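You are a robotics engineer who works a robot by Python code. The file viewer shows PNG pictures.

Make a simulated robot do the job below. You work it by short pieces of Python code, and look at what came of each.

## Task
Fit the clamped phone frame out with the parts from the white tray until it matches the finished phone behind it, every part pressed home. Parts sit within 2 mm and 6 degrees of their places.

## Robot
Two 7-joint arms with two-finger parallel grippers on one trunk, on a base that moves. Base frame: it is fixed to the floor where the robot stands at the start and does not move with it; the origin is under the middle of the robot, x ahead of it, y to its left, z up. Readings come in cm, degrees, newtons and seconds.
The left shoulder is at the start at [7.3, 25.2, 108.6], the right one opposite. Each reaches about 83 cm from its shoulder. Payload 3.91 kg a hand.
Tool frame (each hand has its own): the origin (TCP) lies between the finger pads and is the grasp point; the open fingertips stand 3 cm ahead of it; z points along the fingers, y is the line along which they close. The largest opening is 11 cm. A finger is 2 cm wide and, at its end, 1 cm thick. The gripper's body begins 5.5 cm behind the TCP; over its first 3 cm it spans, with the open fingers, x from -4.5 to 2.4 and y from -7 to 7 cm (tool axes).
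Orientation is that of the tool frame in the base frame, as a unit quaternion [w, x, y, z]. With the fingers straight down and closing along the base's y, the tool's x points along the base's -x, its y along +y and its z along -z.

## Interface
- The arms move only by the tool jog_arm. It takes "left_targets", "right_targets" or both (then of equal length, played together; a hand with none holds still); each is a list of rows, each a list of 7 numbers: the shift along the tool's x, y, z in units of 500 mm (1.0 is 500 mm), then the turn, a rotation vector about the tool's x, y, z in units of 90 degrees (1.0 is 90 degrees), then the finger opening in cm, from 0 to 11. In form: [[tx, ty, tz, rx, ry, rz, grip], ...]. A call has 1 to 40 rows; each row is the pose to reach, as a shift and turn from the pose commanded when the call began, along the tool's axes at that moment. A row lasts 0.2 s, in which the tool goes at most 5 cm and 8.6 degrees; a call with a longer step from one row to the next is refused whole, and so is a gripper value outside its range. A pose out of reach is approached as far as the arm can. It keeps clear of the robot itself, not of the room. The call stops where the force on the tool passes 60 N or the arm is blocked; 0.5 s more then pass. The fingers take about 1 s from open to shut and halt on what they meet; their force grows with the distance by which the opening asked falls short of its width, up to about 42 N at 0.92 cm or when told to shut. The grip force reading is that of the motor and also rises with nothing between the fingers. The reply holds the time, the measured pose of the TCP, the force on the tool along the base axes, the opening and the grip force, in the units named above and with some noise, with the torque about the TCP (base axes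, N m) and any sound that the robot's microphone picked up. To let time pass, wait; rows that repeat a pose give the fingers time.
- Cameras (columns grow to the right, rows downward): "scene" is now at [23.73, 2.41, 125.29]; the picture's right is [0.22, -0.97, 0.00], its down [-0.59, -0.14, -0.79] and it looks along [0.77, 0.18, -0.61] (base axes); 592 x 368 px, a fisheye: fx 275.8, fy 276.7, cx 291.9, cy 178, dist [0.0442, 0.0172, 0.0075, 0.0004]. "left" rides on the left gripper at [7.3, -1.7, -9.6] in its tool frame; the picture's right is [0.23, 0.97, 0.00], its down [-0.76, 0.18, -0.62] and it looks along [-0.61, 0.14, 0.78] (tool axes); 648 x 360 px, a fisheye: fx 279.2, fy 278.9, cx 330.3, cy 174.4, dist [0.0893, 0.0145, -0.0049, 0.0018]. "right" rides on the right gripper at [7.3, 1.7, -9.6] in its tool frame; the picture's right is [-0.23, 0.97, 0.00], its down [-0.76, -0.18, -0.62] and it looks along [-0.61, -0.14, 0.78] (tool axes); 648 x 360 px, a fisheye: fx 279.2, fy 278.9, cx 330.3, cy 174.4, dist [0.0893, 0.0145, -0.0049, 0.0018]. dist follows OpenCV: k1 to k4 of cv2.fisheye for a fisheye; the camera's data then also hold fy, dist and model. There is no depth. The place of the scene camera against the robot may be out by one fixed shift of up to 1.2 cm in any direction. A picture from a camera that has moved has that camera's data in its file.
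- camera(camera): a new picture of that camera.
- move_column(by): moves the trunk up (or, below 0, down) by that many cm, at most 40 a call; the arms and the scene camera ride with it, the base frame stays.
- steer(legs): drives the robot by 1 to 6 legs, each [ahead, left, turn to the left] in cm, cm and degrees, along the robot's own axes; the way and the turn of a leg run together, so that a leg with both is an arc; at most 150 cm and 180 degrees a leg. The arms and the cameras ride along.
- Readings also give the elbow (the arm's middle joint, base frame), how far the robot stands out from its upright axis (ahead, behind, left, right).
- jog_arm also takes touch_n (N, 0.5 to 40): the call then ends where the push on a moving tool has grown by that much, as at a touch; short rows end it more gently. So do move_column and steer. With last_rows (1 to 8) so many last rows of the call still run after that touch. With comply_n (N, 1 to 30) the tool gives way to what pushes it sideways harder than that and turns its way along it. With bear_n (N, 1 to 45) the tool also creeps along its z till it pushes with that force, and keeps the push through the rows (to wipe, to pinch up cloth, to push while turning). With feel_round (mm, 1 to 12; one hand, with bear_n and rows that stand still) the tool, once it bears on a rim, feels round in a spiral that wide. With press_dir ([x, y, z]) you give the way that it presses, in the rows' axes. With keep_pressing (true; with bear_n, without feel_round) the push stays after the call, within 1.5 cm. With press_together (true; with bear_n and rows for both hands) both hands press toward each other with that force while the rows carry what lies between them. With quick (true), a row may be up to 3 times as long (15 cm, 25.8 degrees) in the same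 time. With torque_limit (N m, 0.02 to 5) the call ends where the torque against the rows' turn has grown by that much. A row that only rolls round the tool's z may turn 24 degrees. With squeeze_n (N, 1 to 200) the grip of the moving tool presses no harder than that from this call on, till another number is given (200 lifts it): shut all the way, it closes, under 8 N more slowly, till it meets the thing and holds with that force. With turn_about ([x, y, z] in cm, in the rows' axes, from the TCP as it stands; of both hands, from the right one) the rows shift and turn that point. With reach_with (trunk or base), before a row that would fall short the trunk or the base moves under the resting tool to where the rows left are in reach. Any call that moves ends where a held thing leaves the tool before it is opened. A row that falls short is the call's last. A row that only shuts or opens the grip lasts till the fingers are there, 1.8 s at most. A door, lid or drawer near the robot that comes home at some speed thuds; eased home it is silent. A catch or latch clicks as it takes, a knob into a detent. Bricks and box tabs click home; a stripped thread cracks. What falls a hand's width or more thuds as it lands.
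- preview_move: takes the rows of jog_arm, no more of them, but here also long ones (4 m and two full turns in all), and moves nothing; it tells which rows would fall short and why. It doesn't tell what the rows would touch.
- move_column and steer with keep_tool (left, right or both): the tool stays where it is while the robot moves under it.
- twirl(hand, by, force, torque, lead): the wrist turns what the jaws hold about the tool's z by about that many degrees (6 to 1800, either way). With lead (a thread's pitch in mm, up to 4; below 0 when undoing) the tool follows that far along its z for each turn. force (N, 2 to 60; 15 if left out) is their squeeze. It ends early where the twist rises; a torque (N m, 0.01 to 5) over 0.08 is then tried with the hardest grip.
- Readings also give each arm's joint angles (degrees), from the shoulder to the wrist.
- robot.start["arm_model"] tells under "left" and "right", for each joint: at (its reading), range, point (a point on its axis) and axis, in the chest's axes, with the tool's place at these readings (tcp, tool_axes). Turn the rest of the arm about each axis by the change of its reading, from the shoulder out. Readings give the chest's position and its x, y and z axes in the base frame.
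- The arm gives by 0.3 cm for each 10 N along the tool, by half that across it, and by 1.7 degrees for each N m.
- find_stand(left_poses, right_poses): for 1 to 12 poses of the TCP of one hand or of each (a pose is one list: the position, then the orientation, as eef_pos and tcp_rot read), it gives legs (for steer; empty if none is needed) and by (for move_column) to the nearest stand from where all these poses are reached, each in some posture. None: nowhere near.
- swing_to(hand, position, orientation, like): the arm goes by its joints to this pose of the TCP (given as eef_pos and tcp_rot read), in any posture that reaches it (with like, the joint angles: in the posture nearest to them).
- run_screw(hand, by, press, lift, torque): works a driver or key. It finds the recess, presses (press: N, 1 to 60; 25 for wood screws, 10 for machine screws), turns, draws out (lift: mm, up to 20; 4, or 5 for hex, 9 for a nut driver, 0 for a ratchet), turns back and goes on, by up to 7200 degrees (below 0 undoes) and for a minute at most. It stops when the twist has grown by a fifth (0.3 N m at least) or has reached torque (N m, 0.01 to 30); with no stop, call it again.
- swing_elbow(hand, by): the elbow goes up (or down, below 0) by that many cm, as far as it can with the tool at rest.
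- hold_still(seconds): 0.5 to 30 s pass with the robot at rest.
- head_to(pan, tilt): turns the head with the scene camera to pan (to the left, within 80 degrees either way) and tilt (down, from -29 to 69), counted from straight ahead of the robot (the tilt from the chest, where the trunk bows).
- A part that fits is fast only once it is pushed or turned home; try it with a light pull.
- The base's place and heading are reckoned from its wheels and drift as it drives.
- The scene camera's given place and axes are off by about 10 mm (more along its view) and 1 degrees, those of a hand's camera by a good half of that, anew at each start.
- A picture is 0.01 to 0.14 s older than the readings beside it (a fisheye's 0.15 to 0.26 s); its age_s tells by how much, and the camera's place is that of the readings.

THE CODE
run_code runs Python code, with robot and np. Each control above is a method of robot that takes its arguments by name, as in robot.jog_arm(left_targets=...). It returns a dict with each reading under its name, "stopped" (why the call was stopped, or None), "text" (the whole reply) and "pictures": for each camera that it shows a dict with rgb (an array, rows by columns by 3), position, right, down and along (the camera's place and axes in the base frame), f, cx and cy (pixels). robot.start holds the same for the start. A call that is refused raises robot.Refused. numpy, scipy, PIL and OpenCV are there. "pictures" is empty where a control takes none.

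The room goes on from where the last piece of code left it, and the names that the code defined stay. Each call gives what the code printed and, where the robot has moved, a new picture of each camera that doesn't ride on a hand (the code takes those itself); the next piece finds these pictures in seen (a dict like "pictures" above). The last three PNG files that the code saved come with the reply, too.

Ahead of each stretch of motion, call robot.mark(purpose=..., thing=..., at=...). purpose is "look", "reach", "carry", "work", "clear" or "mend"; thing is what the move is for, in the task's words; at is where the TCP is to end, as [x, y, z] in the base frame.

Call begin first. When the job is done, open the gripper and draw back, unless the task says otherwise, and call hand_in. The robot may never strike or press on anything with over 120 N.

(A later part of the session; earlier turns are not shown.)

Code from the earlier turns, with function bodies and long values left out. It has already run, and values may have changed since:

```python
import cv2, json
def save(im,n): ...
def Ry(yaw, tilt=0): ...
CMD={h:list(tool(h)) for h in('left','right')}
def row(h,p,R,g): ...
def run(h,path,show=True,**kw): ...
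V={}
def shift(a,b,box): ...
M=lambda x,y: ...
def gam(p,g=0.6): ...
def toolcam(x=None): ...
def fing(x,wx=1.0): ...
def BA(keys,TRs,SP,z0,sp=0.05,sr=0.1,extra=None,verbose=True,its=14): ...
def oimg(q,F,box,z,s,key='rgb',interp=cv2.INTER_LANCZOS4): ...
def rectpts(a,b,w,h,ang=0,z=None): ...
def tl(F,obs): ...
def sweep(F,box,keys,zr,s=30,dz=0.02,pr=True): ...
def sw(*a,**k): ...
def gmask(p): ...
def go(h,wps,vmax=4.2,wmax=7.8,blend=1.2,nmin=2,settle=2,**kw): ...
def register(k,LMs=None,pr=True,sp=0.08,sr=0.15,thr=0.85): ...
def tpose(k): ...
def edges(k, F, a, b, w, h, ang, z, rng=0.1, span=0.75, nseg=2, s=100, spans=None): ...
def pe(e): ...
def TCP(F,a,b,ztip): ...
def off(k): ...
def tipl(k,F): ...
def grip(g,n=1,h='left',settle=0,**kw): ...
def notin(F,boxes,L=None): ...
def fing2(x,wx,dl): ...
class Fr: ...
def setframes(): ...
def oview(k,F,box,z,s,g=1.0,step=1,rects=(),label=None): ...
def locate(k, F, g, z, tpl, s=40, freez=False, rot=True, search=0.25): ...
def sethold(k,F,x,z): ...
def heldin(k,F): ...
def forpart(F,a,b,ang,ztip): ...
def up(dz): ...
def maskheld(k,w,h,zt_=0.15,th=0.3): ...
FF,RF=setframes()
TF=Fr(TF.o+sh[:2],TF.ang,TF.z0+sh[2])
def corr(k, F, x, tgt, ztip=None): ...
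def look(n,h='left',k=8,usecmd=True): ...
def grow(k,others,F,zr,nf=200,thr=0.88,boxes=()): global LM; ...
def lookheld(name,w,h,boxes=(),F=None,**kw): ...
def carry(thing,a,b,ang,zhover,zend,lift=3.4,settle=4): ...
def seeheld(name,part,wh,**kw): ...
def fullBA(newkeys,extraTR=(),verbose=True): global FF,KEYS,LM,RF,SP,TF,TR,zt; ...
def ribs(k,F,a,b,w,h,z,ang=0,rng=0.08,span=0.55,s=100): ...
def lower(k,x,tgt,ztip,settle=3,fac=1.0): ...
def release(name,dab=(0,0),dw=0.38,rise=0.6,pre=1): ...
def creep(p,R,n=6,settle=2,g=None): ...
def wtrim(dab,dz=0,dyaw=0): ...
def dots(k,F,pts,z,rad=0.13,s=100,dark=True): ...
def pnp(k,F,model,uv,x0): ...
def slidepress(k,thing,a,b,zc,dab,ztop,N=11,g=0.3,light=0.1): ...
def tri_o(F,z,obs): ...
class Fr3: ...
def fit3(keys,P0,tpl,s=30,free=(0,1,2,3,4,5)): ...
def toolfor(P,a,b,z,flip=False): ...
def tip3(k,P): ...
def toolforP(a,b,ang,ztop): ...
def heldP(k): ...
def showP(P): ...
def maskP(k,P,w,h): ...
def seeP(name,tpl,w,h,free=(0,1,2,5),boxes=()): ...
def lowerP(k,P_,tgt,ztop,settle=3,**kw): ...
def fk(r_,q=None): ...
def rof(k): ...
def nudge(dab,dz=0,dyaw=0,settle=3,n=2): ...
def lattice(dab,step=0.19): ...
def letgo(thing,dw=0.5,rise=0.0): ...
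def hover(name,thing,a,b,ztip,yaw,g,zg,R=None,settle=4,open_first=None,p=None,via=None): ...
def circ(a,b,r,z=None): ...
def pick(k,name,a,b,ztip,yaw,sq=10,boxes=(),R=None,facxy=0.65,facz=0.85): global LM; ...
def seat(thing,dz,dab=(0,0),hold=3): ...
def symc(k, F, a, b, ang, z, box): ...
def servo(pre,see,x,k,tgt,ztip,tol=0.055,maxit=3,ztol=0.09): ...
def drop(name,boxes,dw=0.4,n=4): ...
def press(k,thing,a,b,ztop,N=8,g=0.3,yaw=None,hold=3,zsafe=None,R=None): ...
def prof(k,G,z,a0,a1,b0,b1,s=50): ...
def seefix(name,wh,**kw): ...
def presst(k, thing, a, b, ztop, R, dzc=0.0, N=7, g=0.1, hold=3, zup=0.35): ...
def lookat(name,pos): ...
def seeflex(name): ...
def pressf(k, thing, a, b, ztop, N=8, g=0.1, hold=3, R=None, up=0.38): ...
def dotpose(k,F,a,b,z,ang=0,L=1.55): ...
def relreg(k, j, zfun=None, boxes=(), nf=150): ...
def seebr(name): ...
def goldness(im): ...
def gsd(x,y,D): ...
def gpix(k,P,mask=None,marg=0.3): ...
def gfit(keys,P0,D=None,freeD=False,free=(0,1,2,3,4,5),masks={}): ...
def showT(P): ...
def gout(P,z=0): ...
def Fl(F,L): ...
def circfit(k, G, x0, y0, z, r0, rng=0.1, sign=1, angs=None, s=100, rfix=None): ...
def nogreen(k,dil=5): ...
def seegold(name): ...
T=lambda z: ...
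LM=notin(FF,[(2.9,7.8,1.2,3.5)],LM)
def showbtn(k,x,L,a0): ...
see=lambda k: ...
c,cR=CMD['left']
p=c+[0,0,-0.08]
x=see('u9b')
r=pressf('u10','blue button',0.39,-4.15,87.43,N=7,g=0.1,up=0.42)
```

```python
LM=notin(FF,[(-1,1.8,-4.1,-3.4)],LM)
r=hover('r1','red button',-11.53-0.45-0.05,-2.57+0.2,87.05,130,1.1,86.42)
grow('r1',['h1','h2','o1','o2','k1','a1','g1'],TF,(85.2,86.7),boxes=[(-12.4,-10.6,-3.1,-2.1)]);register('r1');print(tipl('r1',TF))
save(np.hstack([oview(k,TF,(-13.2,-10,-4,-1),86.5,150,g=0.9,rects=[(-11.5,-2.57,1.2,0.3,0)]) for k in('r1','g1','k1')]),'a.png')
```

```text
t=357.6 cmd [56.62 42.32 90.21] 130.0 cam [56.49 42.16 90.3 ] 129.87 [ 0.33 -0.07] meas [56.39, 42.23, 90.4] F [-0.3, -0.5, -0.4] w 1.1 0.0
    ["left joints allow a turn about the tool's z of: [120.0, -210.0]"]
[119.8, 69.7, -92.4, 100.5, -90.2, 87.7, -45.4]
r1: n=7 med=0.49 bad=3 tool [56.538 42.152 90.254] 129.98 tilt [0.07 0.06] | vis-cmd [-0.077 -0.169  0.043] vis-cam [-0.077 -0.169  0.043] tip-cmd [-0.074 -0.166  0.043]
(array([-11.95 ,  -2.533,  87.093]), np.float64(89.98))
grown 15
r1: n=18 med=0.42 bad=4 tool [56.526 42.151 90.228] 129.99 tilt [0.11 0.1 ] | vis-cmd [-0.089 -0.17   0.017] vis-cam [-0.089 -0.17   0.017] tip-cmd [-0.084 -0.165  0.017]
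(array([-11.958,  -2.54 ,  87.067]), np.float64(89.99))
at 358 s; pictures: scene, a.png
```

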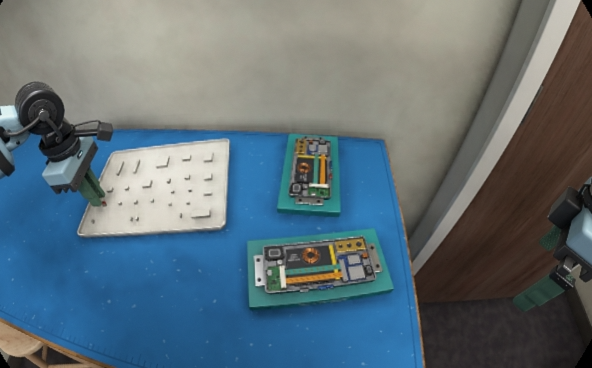

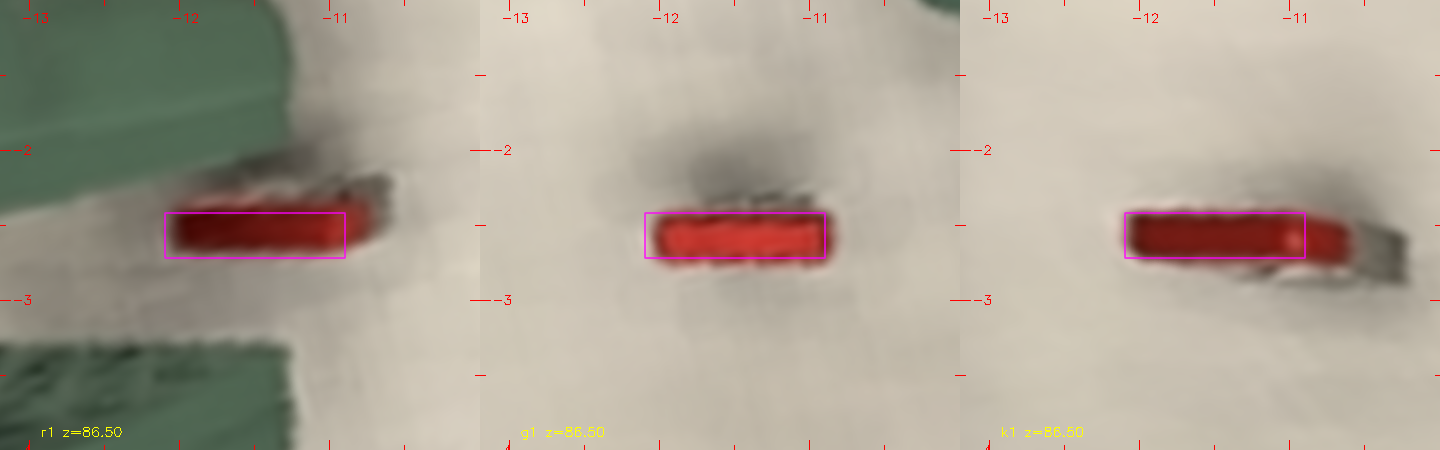

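```python
r=pick('r1','r2',-11.94,-2.53,86.47,130,sq=10,boxes=[(-12.4,-10.6,-3.1,-2.1)],facz=0,facxy=0.9)
save(np.hstack([oview(k,TF,(-13.2,-10,-4,-1),86.55,200,g=0.9,rects=[(-11.43,-2.53,1.2,0.3,0),rectpts(-11.43,-2.53,1.2,0.3,0,86.15)]) for k in('r1','r2')]),'a.png')
```

```text
t=359.5 cmd [56.63 42.3  89.63] 130.0 cam [56.5  42.22 89.69] 129.87 [ 0.23 -0.03] meas [56.62, 42.24, 89.74] F [0.1, -0.1, 2.0] w 0.0 6.0
    ["left joints allow a turn about the tool's z of: [120.0, -210.0]"]
r2: n=15 med=0.28 bad=5 tool [56.642 42.19  89.725] 130.0 tilt [0.12 0.11] | vis-cmd [ 0.016 -0.108  0.094] vis-cam [ 0.016 -0.108  0.094] tip-cmd [ 0.022 -0.103  0.094]
(array([-11.912,  -2.426,  86.564]), np.float64(90.0))
at 360 s; pictures: scene, a.png
```

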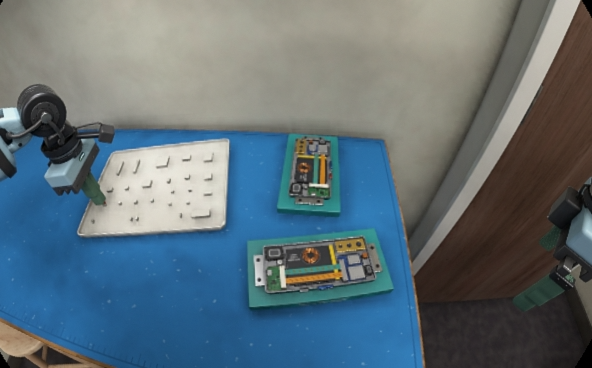

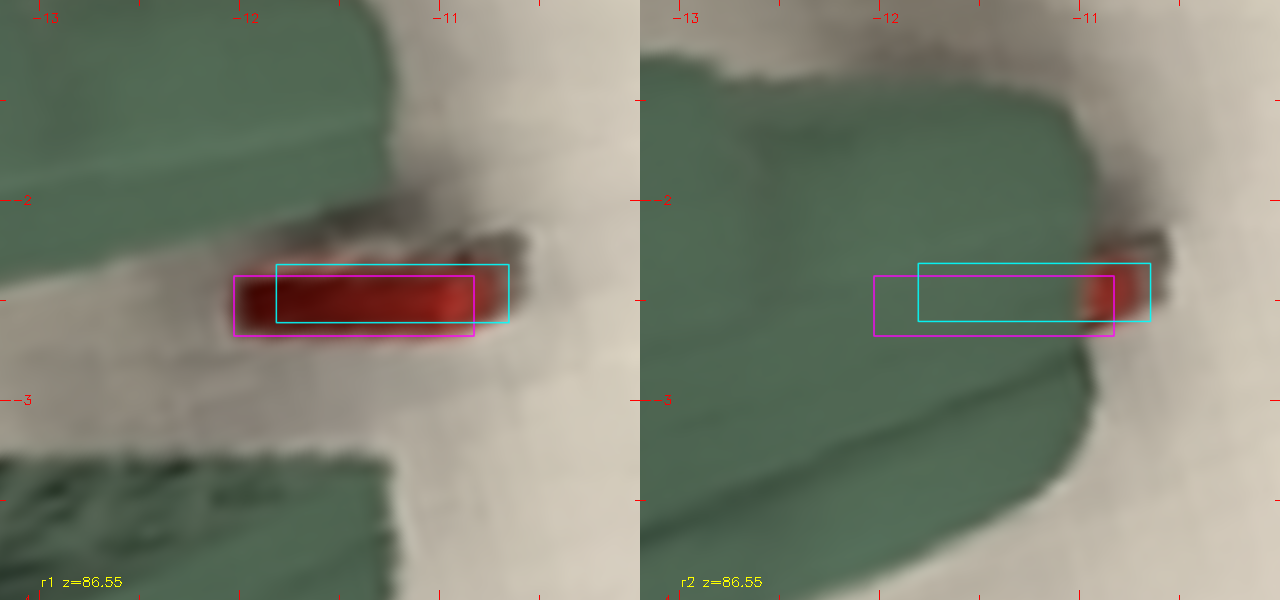

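```python
c,cR=CMD['left'];p=c+np.r_[TF.M@np.array([-0.02,-0.06]),-0.14]
robot.mark(purpose='mend',thing='red button',at=p.round(1).tolist())
up=c+[0,0,0.3]
r=run('left',[(up,cR,0),(up,cR,0),(np.r_[p[:2],up[2]],cR,1.1),(np.r_[p[:2],up[2]],cR,1.1),(np.r_[p[:2],up[2]],cR,1.1),(p+[0,0,0.2],cR,1.1),(p,cR,1.1),(p,cR,1.1),(p,cR,1.1),(p,cR,1.1)])
look('r3');register('r3');print(tipl('r3',TF))
save(np.hstack([oview(k,TF,(-13.2,-10,-4,-1),86.5,200,g=0.9,rects=[(-11.47,-2.53,1.2,0.3,0),rectpts(-11.47,-2.53,1.2,0.3,0,86.1)]) for k in('r1','r3')]),'a.png')
```

```text
t=361.8 cmd [56.57 42.27 89.49] 130.0 cam [56.34 42.26 89.53] 129.84 [ 0.18 -0.04] meas [56.49, 42.28, 89.5] F [0.5, -0.9, -0.2] w 1.1 0.1
    ["left joints allow a turn about the tool's z of: [120.0, -210.0]"]
r3: n=16 med=0.50 bad=4 tool [56.529 42.198 89.469] 130.05 tilt [0.1  0.03] | vis-cmd [-0.037 -0.076 -0.021] vis-cam [-0.037 -0.076 -0.021] tip-cmd [-0.032 -0.075 -0.021]
(array([-11.989,  -2.51 ,  86.309]), np.float64(90.05))
at 362 s; pictures: scene, a.png
```

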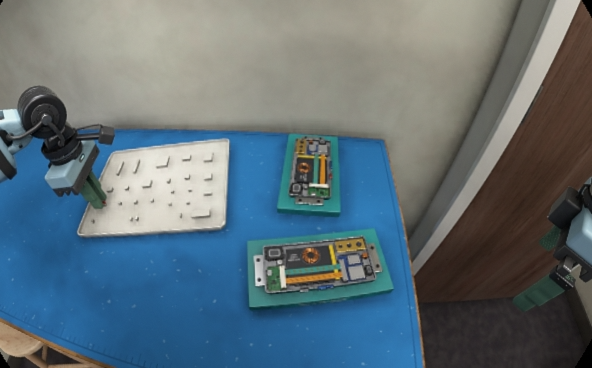

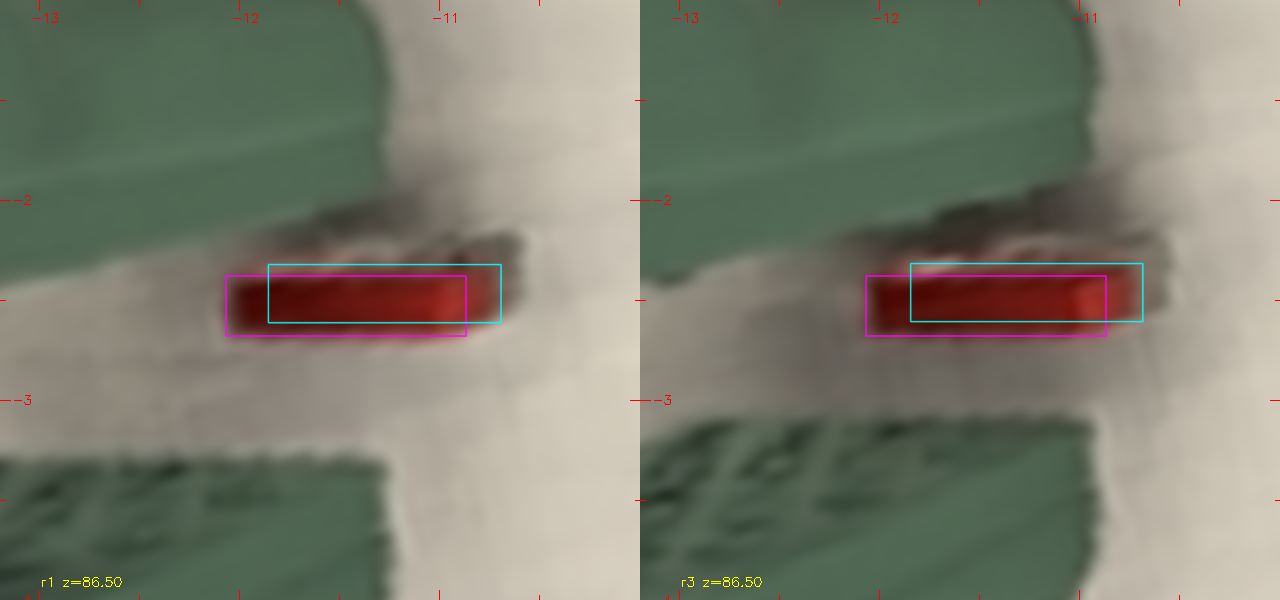

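```python
c,cR=CMD['left'];r=run('left',[(c,cR,0)]*3,squeeze_n=10)
look('r4');register('r4');print(tipl('r4',TF))
save(oview('r4',TF,(-13.2,-10,-4,-1),86.5,250,g=0.9,rects=[(-11.47,-2.51,1.2,0.3,0),rectpts(-11.47,-2.51,1.2,0.3,0,86.1)]),'a.png')
```

```text
t=363.2 cmd [56.57 42.27 89.49] 130.0 cam [56.34 42.26 89.53] 129.84 [ 0.18 -0.04] meas [56.49, 42.27, 89.5] F [0.6, 0.6, -0.4] w 0.26 10.4
    ["left joints allow a turn about the tool's z of: [120.0, -210.0]"]
r4: n=14 med=0.37 bad=1 tool [56.531 42.186 89.486] 130.04 tilt [0.07 0.02] | vis-cmd [-0.036 -0.088 -0.005] vis-cam [-0.036 -0.088 -0.005] tip-cmd [-0.032 -0.087 -0.005]
(array([-11.979,  -2.518,  86.325]), np.float64(90.04))
at 363 s; pictures: scene, a.png
```

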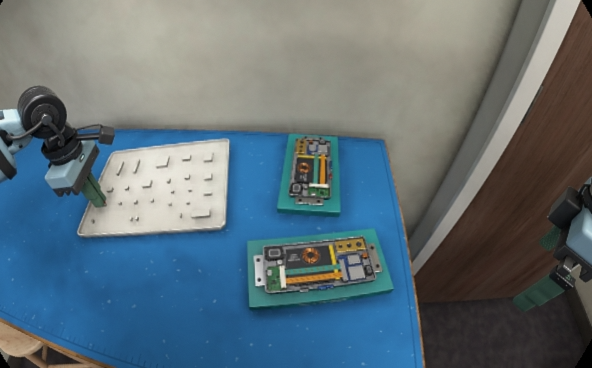

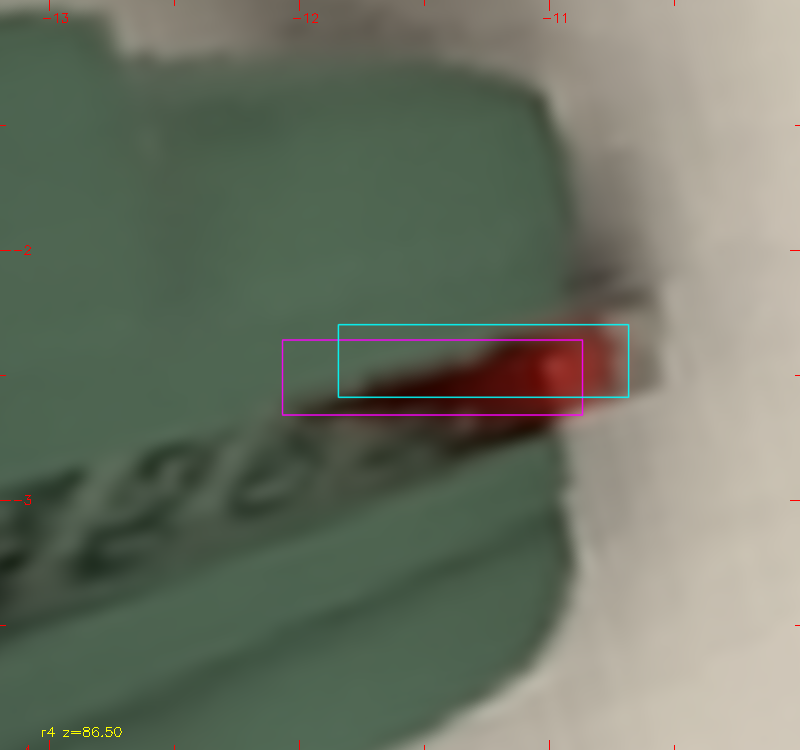

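```python
l,ya=tipl('r4',TF);sethold('r4',TF,(-11.47,l[1],ya-90),86.5)
r=carry('red button',-2.61-0.1,-3.75+0.02,0,88.02,87.48)
see=lambda k:seefix(k,(1.4,0.6))
x=see('r5')
save(showbtn('r5',x,1.19,-2.61),'a.png')
```

```text
in hand [0.509 0.    2.826] -180.0
t=366.9 cmd [64.86  0.54 91.22] 128.8 cam [64.83  0.42 91.24] 128.93 [-0.09 -0.14] meas [64.81, 0.46, 91.2] F [0.2, -0.3, -1.1] w 0.27 9.2
    ["left joints allow a turn about the tool's z of: [190.0, -150.0]"]
[123.7, 16.6, -93.2, 114.8, -87.3, 86.5, 20.8]
r5: n=38 med=0.14 bad=4 tool [64.847  0.402 91.18 ] 128.93 tilt [-0.03 -0.18] | vis-cmd [-0.015 -0.142 -0.04 ] vis-cam [-0.015 -0.142 -0.04 ] tip-cmd [-0.017 -0.151 -0.04 ]
tips (array([-3.112, -3.837, 87.98 ]), np.float64(90.13)) part [-2.603 -3.836 88.156] 0.13
at 367 s; pictures: scene, a.png
```

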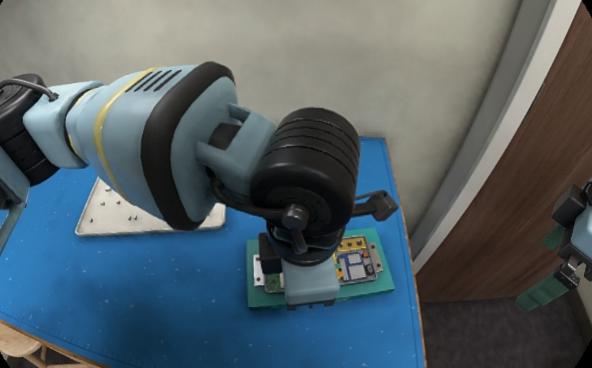

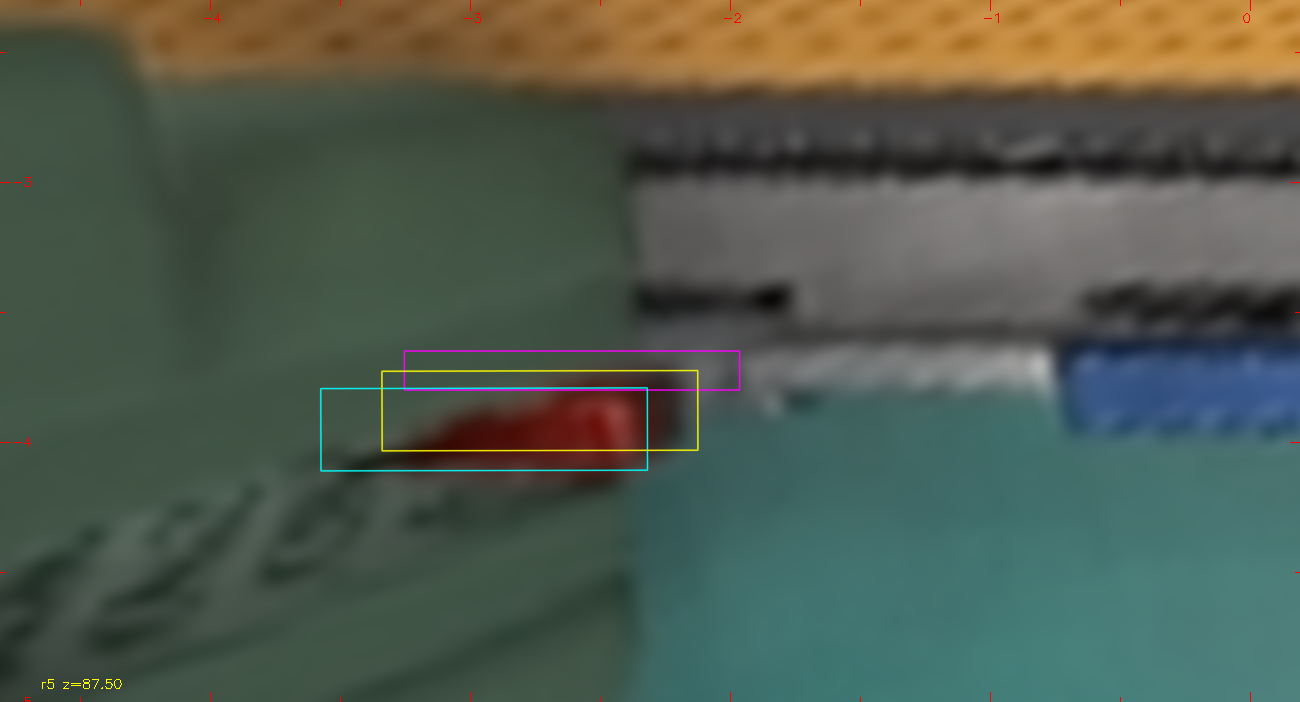

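```python
x,k=servo('r6',see,x,'r5',(-2.60,-3.745,0),87.8,tol=0.045)
save(showbtn(k,x,1.19,-2.61),'a.png')
```

```text
lattice (0, -1) gives [0.027 0.099] wanted [0.003 0.091]
t=368.0 cmd [64.95  0.58 91.04] 128.8 cam [64.83  0.6  91.05] 128.96 [-0.15 -0.12] meas [64.91, 0.54, 91.22] F [-0.3, 0.2, 0.7] w 0.27 10.0
    ["left joints allow a turn about the tool's z of: [190.0, -150.0]"]
r60: n=38 med=0.16 bad=2 tool [65.044  0.555 91.033] 128.94 tilt [ 0.02 -0.12] | vis-cmd [ 0.099 -0.025 -0.007] vis-cam [ 0.099 -0.025 -0.007] tip-cmd [ 0.1   -0.031 -0.007]
tips (array([-3.109, -3.584, 87.833]), np.float64(90.13)) part [-2.6   -3.583 88.008] 0.14
lattice (0, 2) gives [-0.052 -0.198] wanted [ 0.    -0.162]
t=369.1 cmd [64.77  0.5  91.04] 128.8 cam [64.51  0.54 91.12] 128.96 [-0.1  -0.15] meas [64.75, 0.45, 91.05] F [0.3, 0.1, -0.3] w 0.27 10.3
    ["left joints allow a turn about the tool's z of: [190.0, -150.0]"]
r61: n=34 med=0.19 bad=4 tool [64.759  0.489 91.031] 128.94 tilt [-0.08 -0.11] | vis-cmd [-0.01  -0.012 -0.009] vis-cam [-0.01  -0.012 -0.009] tip-cmd [-0.014 -0.018 -0.009]
tips (array([-3.24 , -3.851, 87.831]), np.float64(90.13)) part [-2.731 -3.85  88.006] 0.13
lattice (-1, -2) gives [0.138 0.097] wanted [0.131 0.105]
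t=370.2 cmd [64.92  0.47 91.04] 128.8 cam [64.83  0.5  91.04] 128.91 [-0.11 -0.12] meas [64.94, 0.47, 91.05] F [-0.4, -0.1, -0.2] w 0.27 10.0
    ["left joints allow a turn about the tool's z of: [190.0, -150.0]"]
r62: n=33 med=0.20 bad=2 tool [64.89   0.459 91.022] 128.92 tilt [-0.05 -0.1 ] | vis-cmd [-0.033 -0.006 -0.017] vis-cam [-0.033 -0.006 -0.017] tip-cmd [-0.035 -0.012 -0.017]
tips (array([-3.133, -3.766, 87.823]), np.float64(90.12)) part [-2.624 -3.765 87.997] 0.12
at 370 s; pictures: scene, a.png
```

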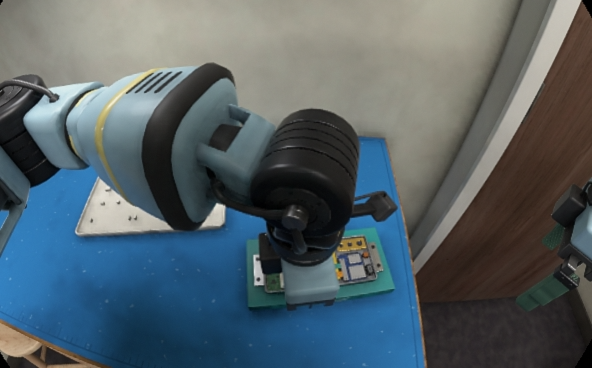

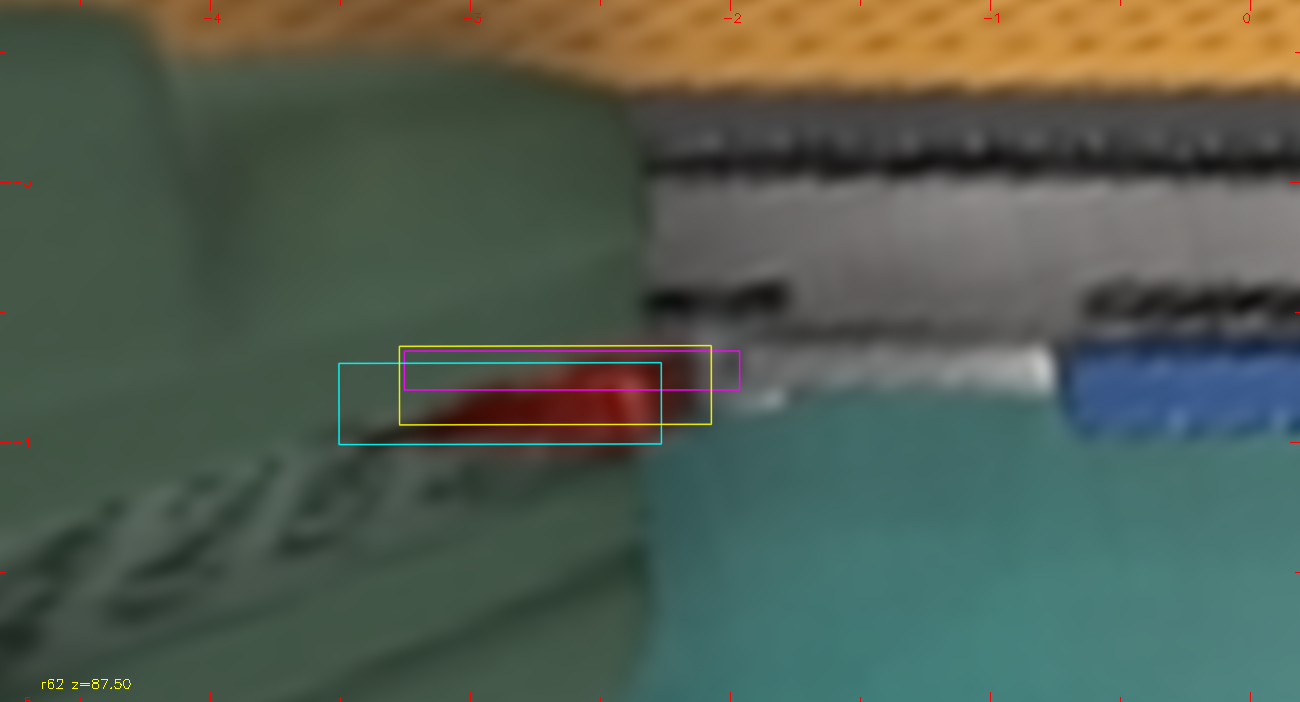

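```python
r=nudge((0.01,0.015),-0.27,0,n=3);print(r.get('left_mean force'))
x=see('r7')
save(showbtn('r7',x,1.19,-2.61),'a.png')
```

```text
t=371.5 cmd [64.94  0.47 90.77] 128.8 cam [64.86  0.46 90.94] 128.99 [ 0.01 -0.15] meas [64.92, 0.42, 90.96] F [0.3, -0.2, 3.7] w 0.27 10.0
    ["left joints allow a turn about the tool's z of: [190.0, -150.0]"]
[-0.01, -0.22, 3.55]
r7: n=33 med=0.21 bad=2 tool [64.993  0.356 90.848] 128.95 tilt [ 0.05 -0.15] | vis-cmd [ 0.052 -0.111  0.078] vis-cam [ 0.052 -0.111  0.078] tip-cmd [ 0.055 -0.118  0.078]
tips (array([-2.984, -3.748, 87.648]), np.float64(90.14)) part [-2.475 -3.747 87.824] 0.15
at 372 s; pictures: scene, a.png
```

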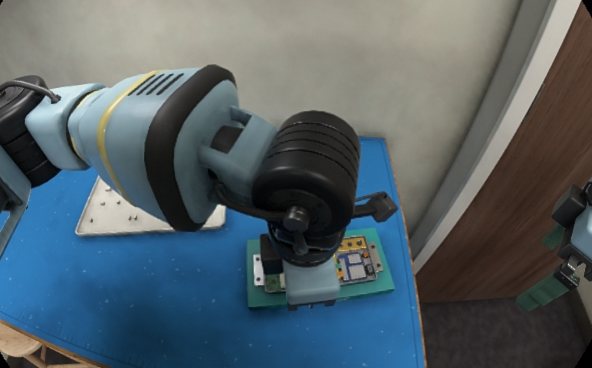

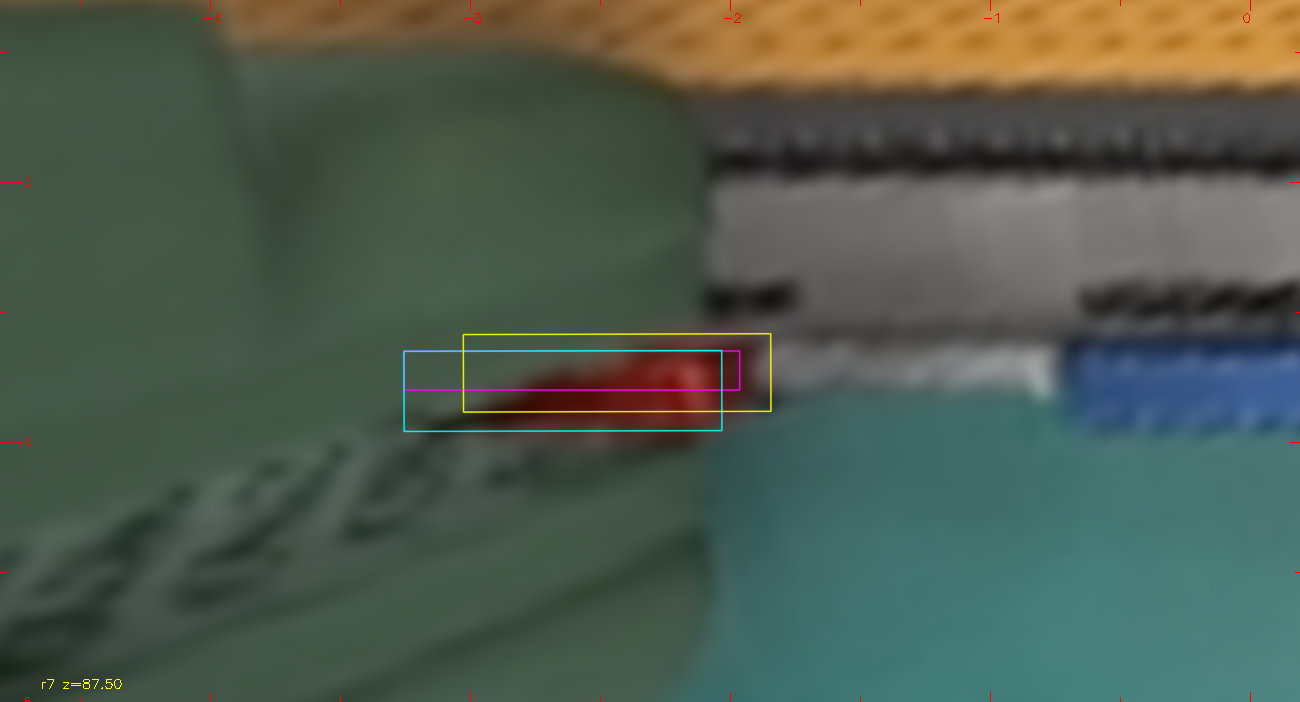

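```python
r=nudge((-0.115,0.0),0.0,0);print(r.get('left_mean force'))
x=see('r8')
save(showbtn('r8',x,1.19,-2.61),'a.png')
```

```text
t=372.6 cmd [64.87  0.56 90.77] 128.8 cam [64.78  0.61 90.73] 128.95 [-0.02 -0.1 ] meas [64.84, 0.64, 90.78] F [0.4, -0.5, 0.5] w 0.27 10.0
    ["left joints allow a turn about the tool's z of: [190.0, -150.0]"]
[0.23, -0.15, 0.05]
r8: n=31 med=0.16 bad=1 tool [64.881  0.517 90.754] 128.92 tilt [-0.04 -0.11] | vis-cmd [ 0.012 -0.039 -0.016] vis-cam [ 0.012 -0.039 -0.016] tip-cmd [ 0.01  -0.045 -0.016]
tips (array([-3.184, -3.737, 87.554]), np.float64(90.12)) part [-2.675 -3.736 87.729] 0.12
at 373 s; pictures: scene, a.png
```

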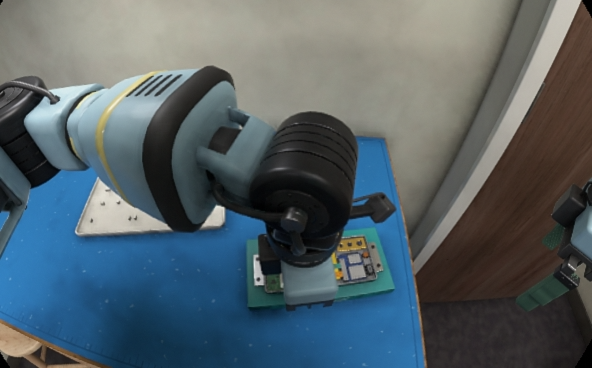

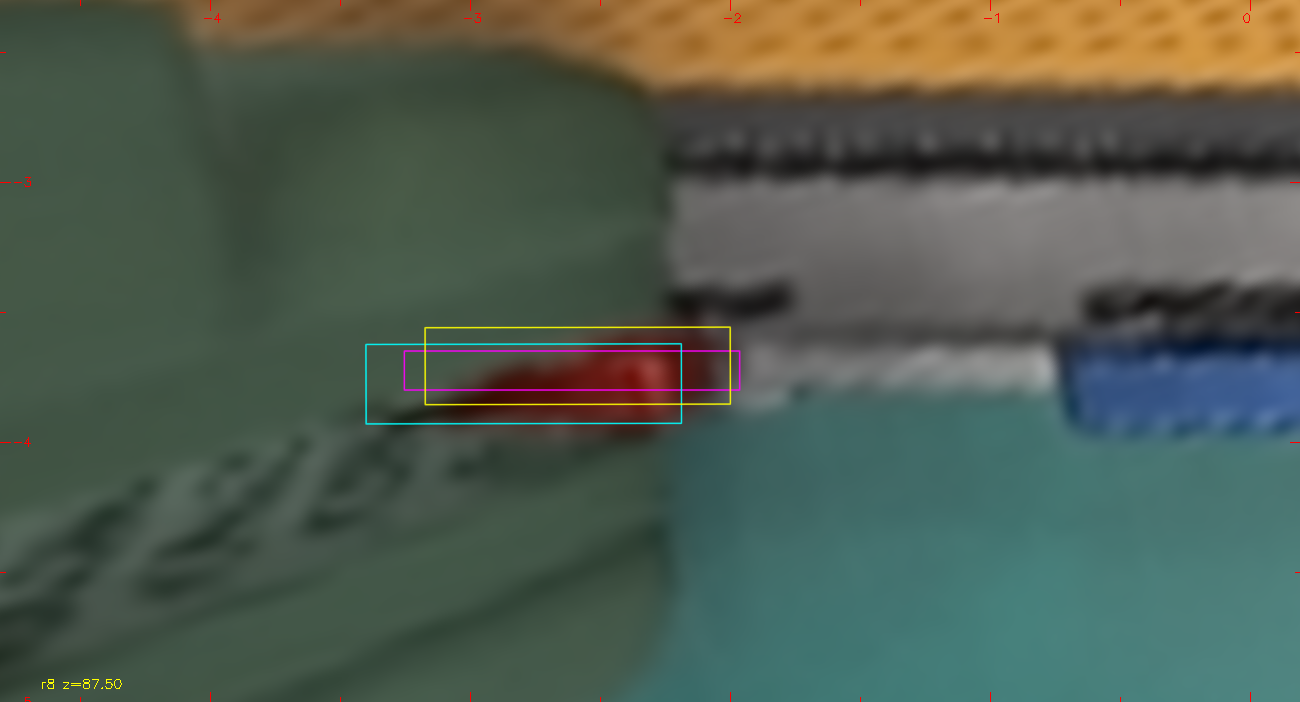

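```python
r=drop('r9',[(-3.4,-1.8,-4.1,-3.4)],dw=0.4)
save(showbtn('r9',np.array([-2.62,-3.75,0,87.46]),1.19,-2.61),'a.png')
```

```text
t=373.6 cmd [64.87  0.56 90.77] 128.8 cam [64.77  0.61 90.73] 128.96 [-0.02 -0.1 ] meas [64.84, 0.65, 90.78] F [0.0, -0.2, -0.3] w 0.78 0.1
    ["left joints allow a turn about the tool's z of: [190.0, -150.0]"]
r9: n=32 med=0.19 bad=2 tool [64.882  0.524 90.755] 128.93 tilt [-0.04 -0.12] | vis-cmd [ 0.012 -0.032 -0.015] vis-cam [ 0.012 -0.032 -0.015] tip-cmd [ 0.01  -0.039 -0.015]
(array([-3.188, -3.733, 87.555]), np.float64(90.13))
at 374 s; pictures: scene, a.png
```

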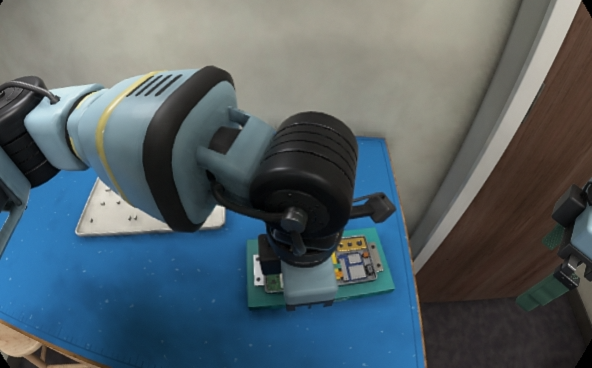

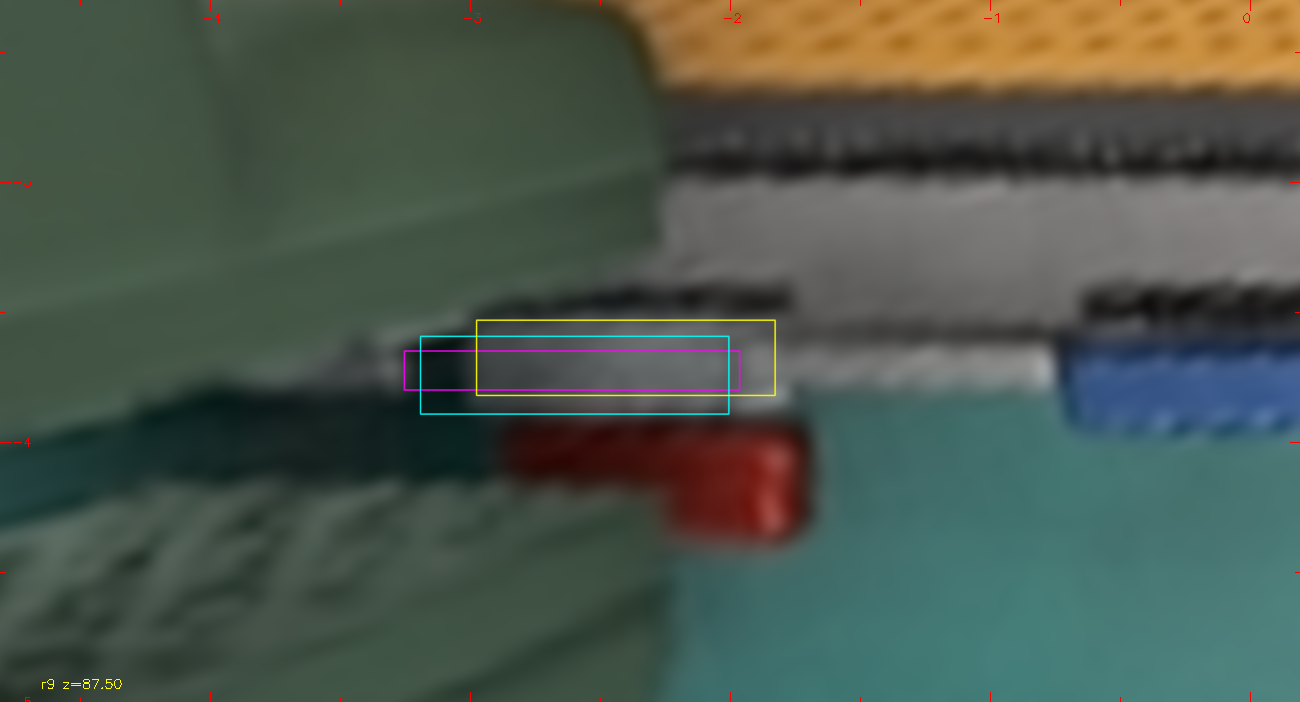

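```python
print(sw(FF,(-10.5,-7,-6,-4.3),['p5','m10','w5','w3','g5','t13','k5'],(86.2,87.1),dz=0.03))
ims=[oview(k,FF,(-12.5,4,-7.5,0),86.8,50,g=0.9) for k in('r9','w5','p5','t13','m3','fr1')]
save(np.vstack([np.hstack(ims[:2]),np.hstack(ims[2:4]),np.hstack(ims[4:])]),'a.png')
save(cv2.resize(V['r9']['rgb'][90:160,300:380],None,fx=12,fy=12,interpolation=cv2.INTER_CUBIC)*1.3,'b.png')
```

```text
{'p5/m10': (86.83, -0.02), 'p5/w5': (87.07, 0.34), 'p5/w3': (86.8, 0.04), 'p5/g5': (86.62, 0.01), 'p5/t13': (86.35, -0.02), 'p5/k5': (86.74, -0.03), 'm10/w5': (86.89, 0.14), 'm10/w3': (86.77, 0.01), 'm10/g5': (86.68, 0.51), 'm10/t13': (86.68, 0.66), 'm10/k5': (86.41, 0.64), 'w5/w3': (87.07, -0.19), 'w5/g5': (86.2, -0.01), 'w5/t13': (86.32, 0.12), 'w5/k5': (86.26, 0.12), 'w3/g5': (86.32, -0.01), 'w3/t13': (86.77, 0.17), 'w3/k5': (86.8, 0.17), 'g5/t13': (86.68, 0.78), 'g5/k5': (86.68, 0.79), 't13/k5': (86.65, 0.93)}
at 374 s; pictures: a.png, b.png
```

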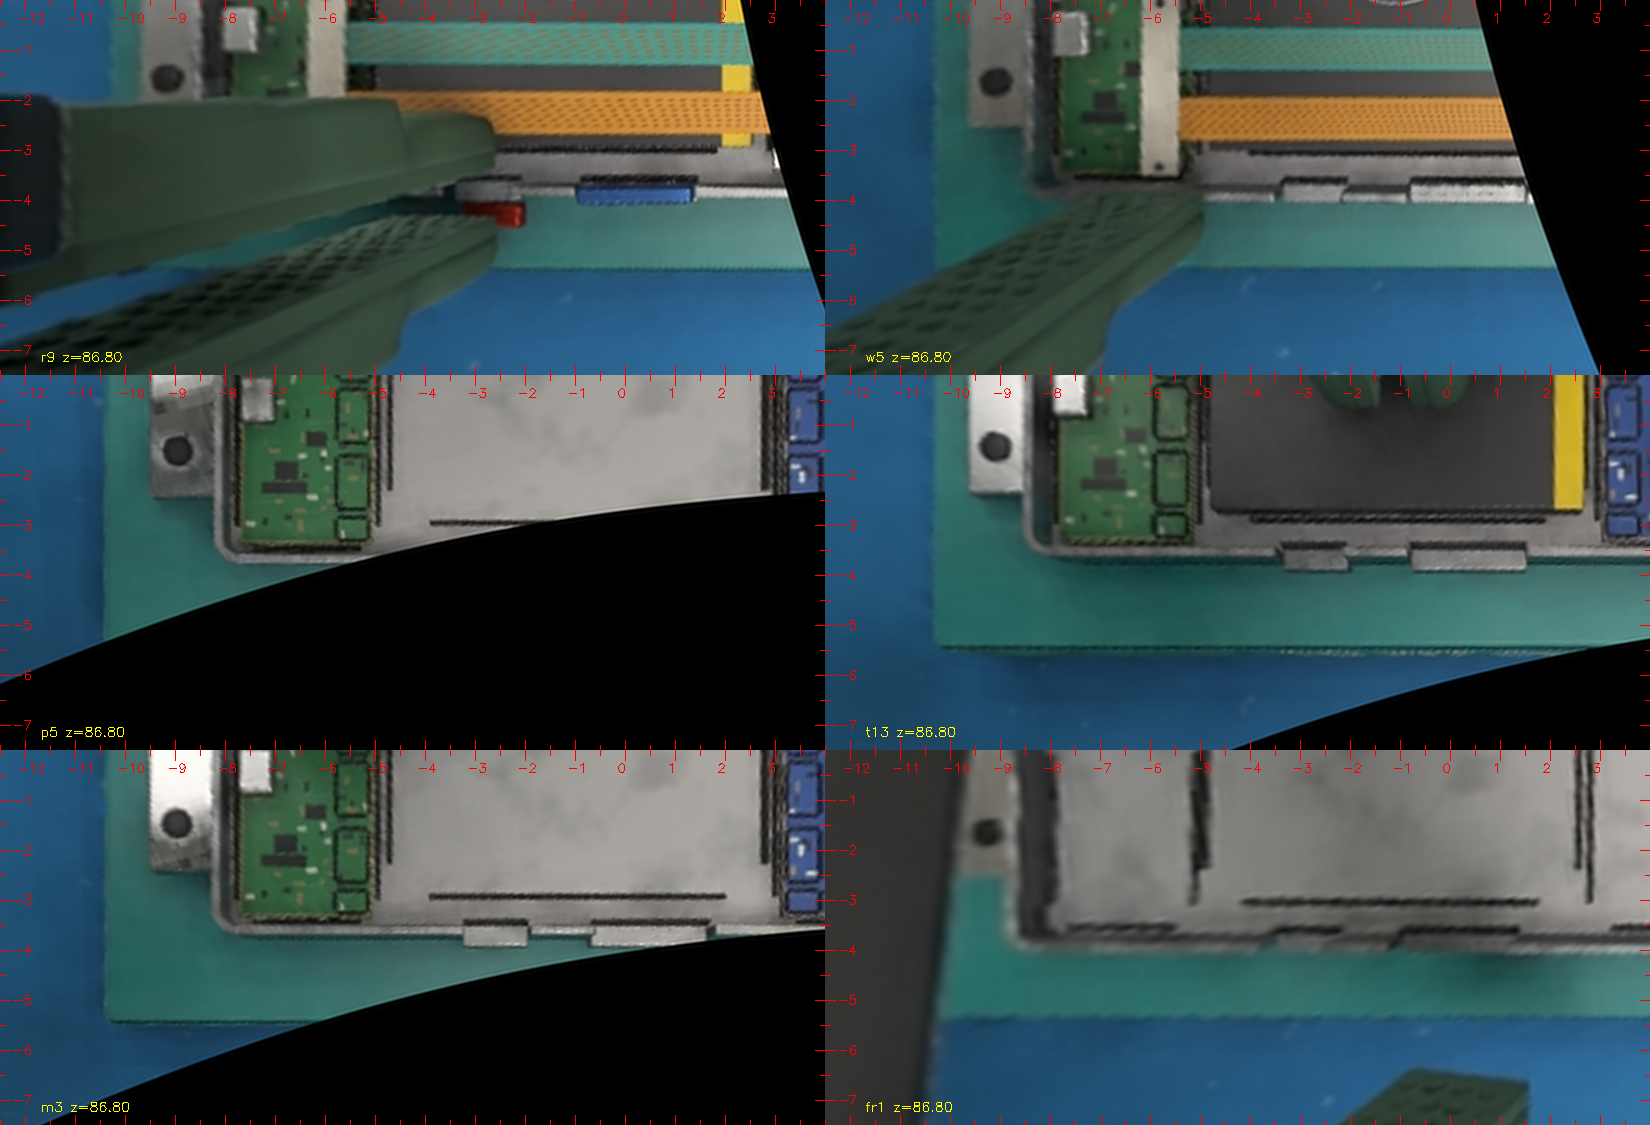

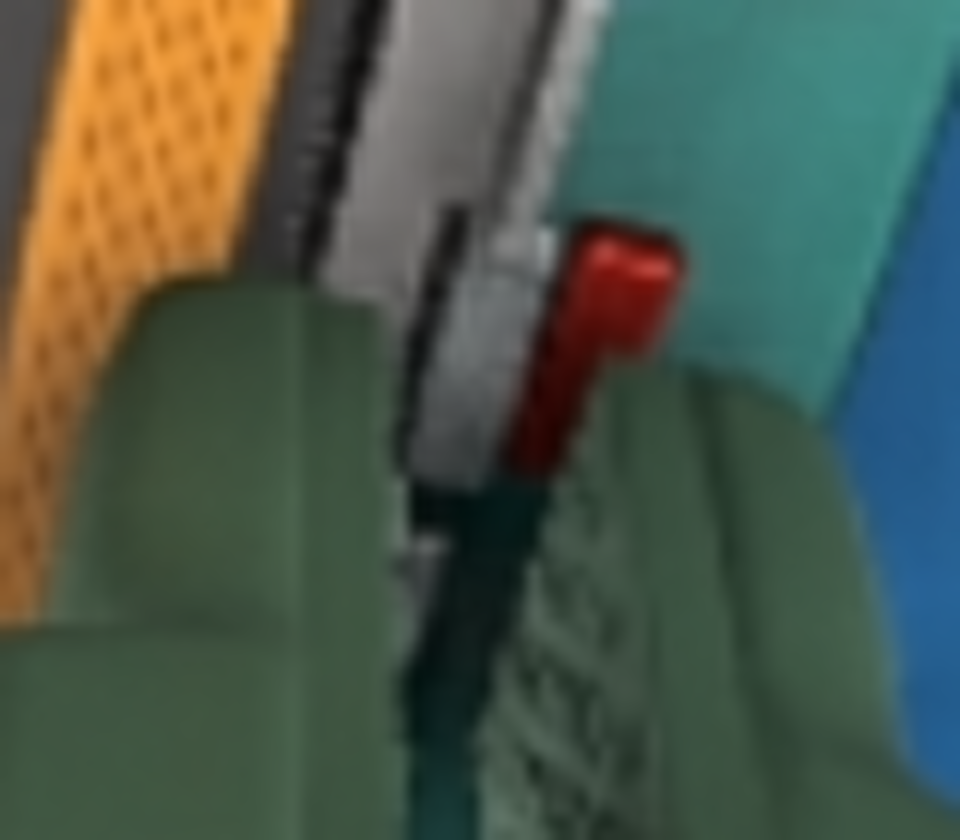

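```python
pin=np.array([-0.82,0,2.99])
def prev(seq):
    rows=[row('left',p,R,1.0) for p,R in seq]
    try: return robot.preview_move(left_targets=rows)['text']
    except Exception as e: return 'refused '+str(e)
p0=TCP(FF,-2.57,-5.09,88.5)
for psi in(150,165,180):
    R=Ry(psi,70);ps=FF.w(-9.6,-4.6,86.68+0.24)-R@pin
    seq=[(p0,Ry(90)),(p0,Ry(38.8)),(TCP(FF,-2.57,-5.09,86.82),Ry(38.8)),(p0+[0,0,2],Ry(38.8))]+[((p0+[0,0,2])*(1-f)+(ps+[0,0,3])*f,Ry(38.8+(psi-38.8)*f,70*f)) for f in(0.25,0.5,0.75,1)]+[(ps,R)]
    print(psi,ps.round(1),prev(seq))
    body=np.array([ps+R@np.array([x,y,z]) for x in(-4.5,2.4) for y in(-7,7) for z in(-5.5,-8.5)]);print('  low',body[:,2].min().round(2),[FF.l(b_).round(1).tolist() for b_ in body[:4]])
print('tray corner',FF.l(TF.w(14.6,-9.5,86)).round(1),FF.l(TF.w(14.6,12,86)).round(1),'ref',[FF.l(RF.w(a,b,86.7)).round(1) for a in(-10.4,) for b in(-5.4,5.4)])
```

```text
150 [58.   6.2 88.9] left hand would fall short: row 8, 9 (row 8: joint 4 at its end (1 is at the shoulder); short by 1.8 cm and 25.0 degrees; the last pose is in reach with the trunk moved by 5.0 cm; with reach_with the robot looks for a place from which the rows are in reach)
  low 86.57 [[-20.7, -1.4, 86.4], [-23.4, -2.4, 87.4], [-15.7, -14.5, 86.4], [-18.3, -15.5, 87.4]]
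165 [57.7  5.6 88.9] left hand would fall short: row 7, 8, 9 (row 7: joint 4 at its end (1 is at the shoulder); short by 0.3 cm and 5.0 degrees; the last pose is in reach with the trunk moved by 10.0 cm; with reach_with the robot looks for a place from which the rows are in reach)
  low 86.57 [[-21.2, -4.4, 86.4], [-23.5, -6.1, 87.4], [-12.9, -15.7, 86.4], [-15.2, -17.4, 87.4]]
180 [57.7  5.  88.9] left hand would fall short: row 7, 8, 9 (row 7: joint 4 at its end (1 is at the shoulder); short by 1.0 cm and 15.0 degrees; the last pose is in reach with the trunk moved by 10.0 cm; with reach_with the robot looks for a place from which the rows are in reach)
  low 86.57 [[-20.8, -7.4, 86.4], [-22.6, -9.6, 87.4], [-9.9, -16.2, 86.4], [-11.7, -18.4, 87.4]]
tray corner [-14.2   9.5  86. ] [-14.6  30.9  86. ] ref [array([ 5.4,  9.4, 86.7]), array([-5.2, 11.5, 86.7])]
at 374 s; pictures: scene
```

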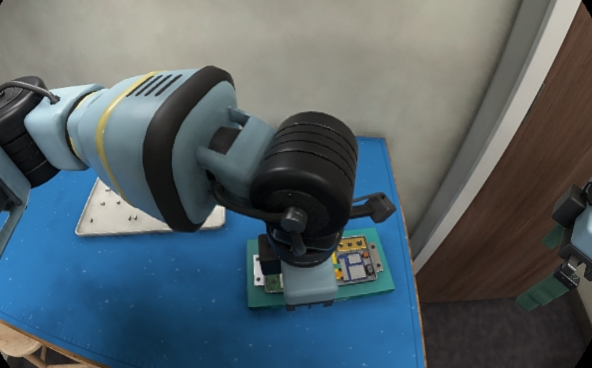

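```python
for psi,th in((128.8,70),(128.8,75),(118,72),(108,72)):
    R=Ry(psi,th);ps=FF.w(-3.5,1.35,87.36+0.24)-R@pin
    seq=[(p0,Ry(90)),(p0,Ry(38.8)),(TCP(FF,-2.57,-5.09,86.82),Ry(38.8)),(p0+[0,0,2],Ry(38.8))]+[((p0+[0,0,2])*(1-f)+(ps+[0,0,2.5])*f,Ry(38.8+(psi-38.8)*f,th*f)) for f in(0.25,0.5,0.75,1)]+[(ps,R)]
    print(psi,th,ps.round(1),prev(seq))
    body=np.array([ps+R@np.array([x,y,z]) for x in(-4.5,2.4) for y in(-7,7) for z in(-5.5,-8.5)]);print('  ',[FF.l(b_).round(1).tolist() for b_ in body[:4]])
sc=robot.camera(camera='scene')['pictures']['scene']['rgb'];save(cv2.resize(sc[80:330,150:430],None,fx=4,fy=4,interpolation=cv2.INTER_CUBIC),'a.png')
```

```text
128.8 70 [67.1  5.9 89.6] every row is in reach
   [[-12.7, 8.4, 87.0], [-15.6, 8.4, 88.1], [-12.7, -5.6, 87.0], [-15.6, -5.6, 88.1]]
128.8 75 [67.   6.  89.4] every row is in reach
   [[-12.7, 8.4, 86.2], [-15.6, 8.4, 87.0], [-12.7, -5.6, 86.2], [-15.6, -5.6, 87.0]]
118 72 [67.4  6.2 89.5] every row is in reach
   [[-11.2, 10.0, 86.7], [-14.0, 10.5, 87.7], [-13.9, -3.8, 86.7], [-16.7, -3.3, 87.7]]
108 72 [67.8  6.4 89.5] every row is in reach
   [[-9.6, 11.2, 86.7], [-12.3, 12.2, 87.7], [-14.6, -1.9, 86.7], [-17.3, -0.9, 87.7]]
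at 374 s; pictures: scene, a.png
```

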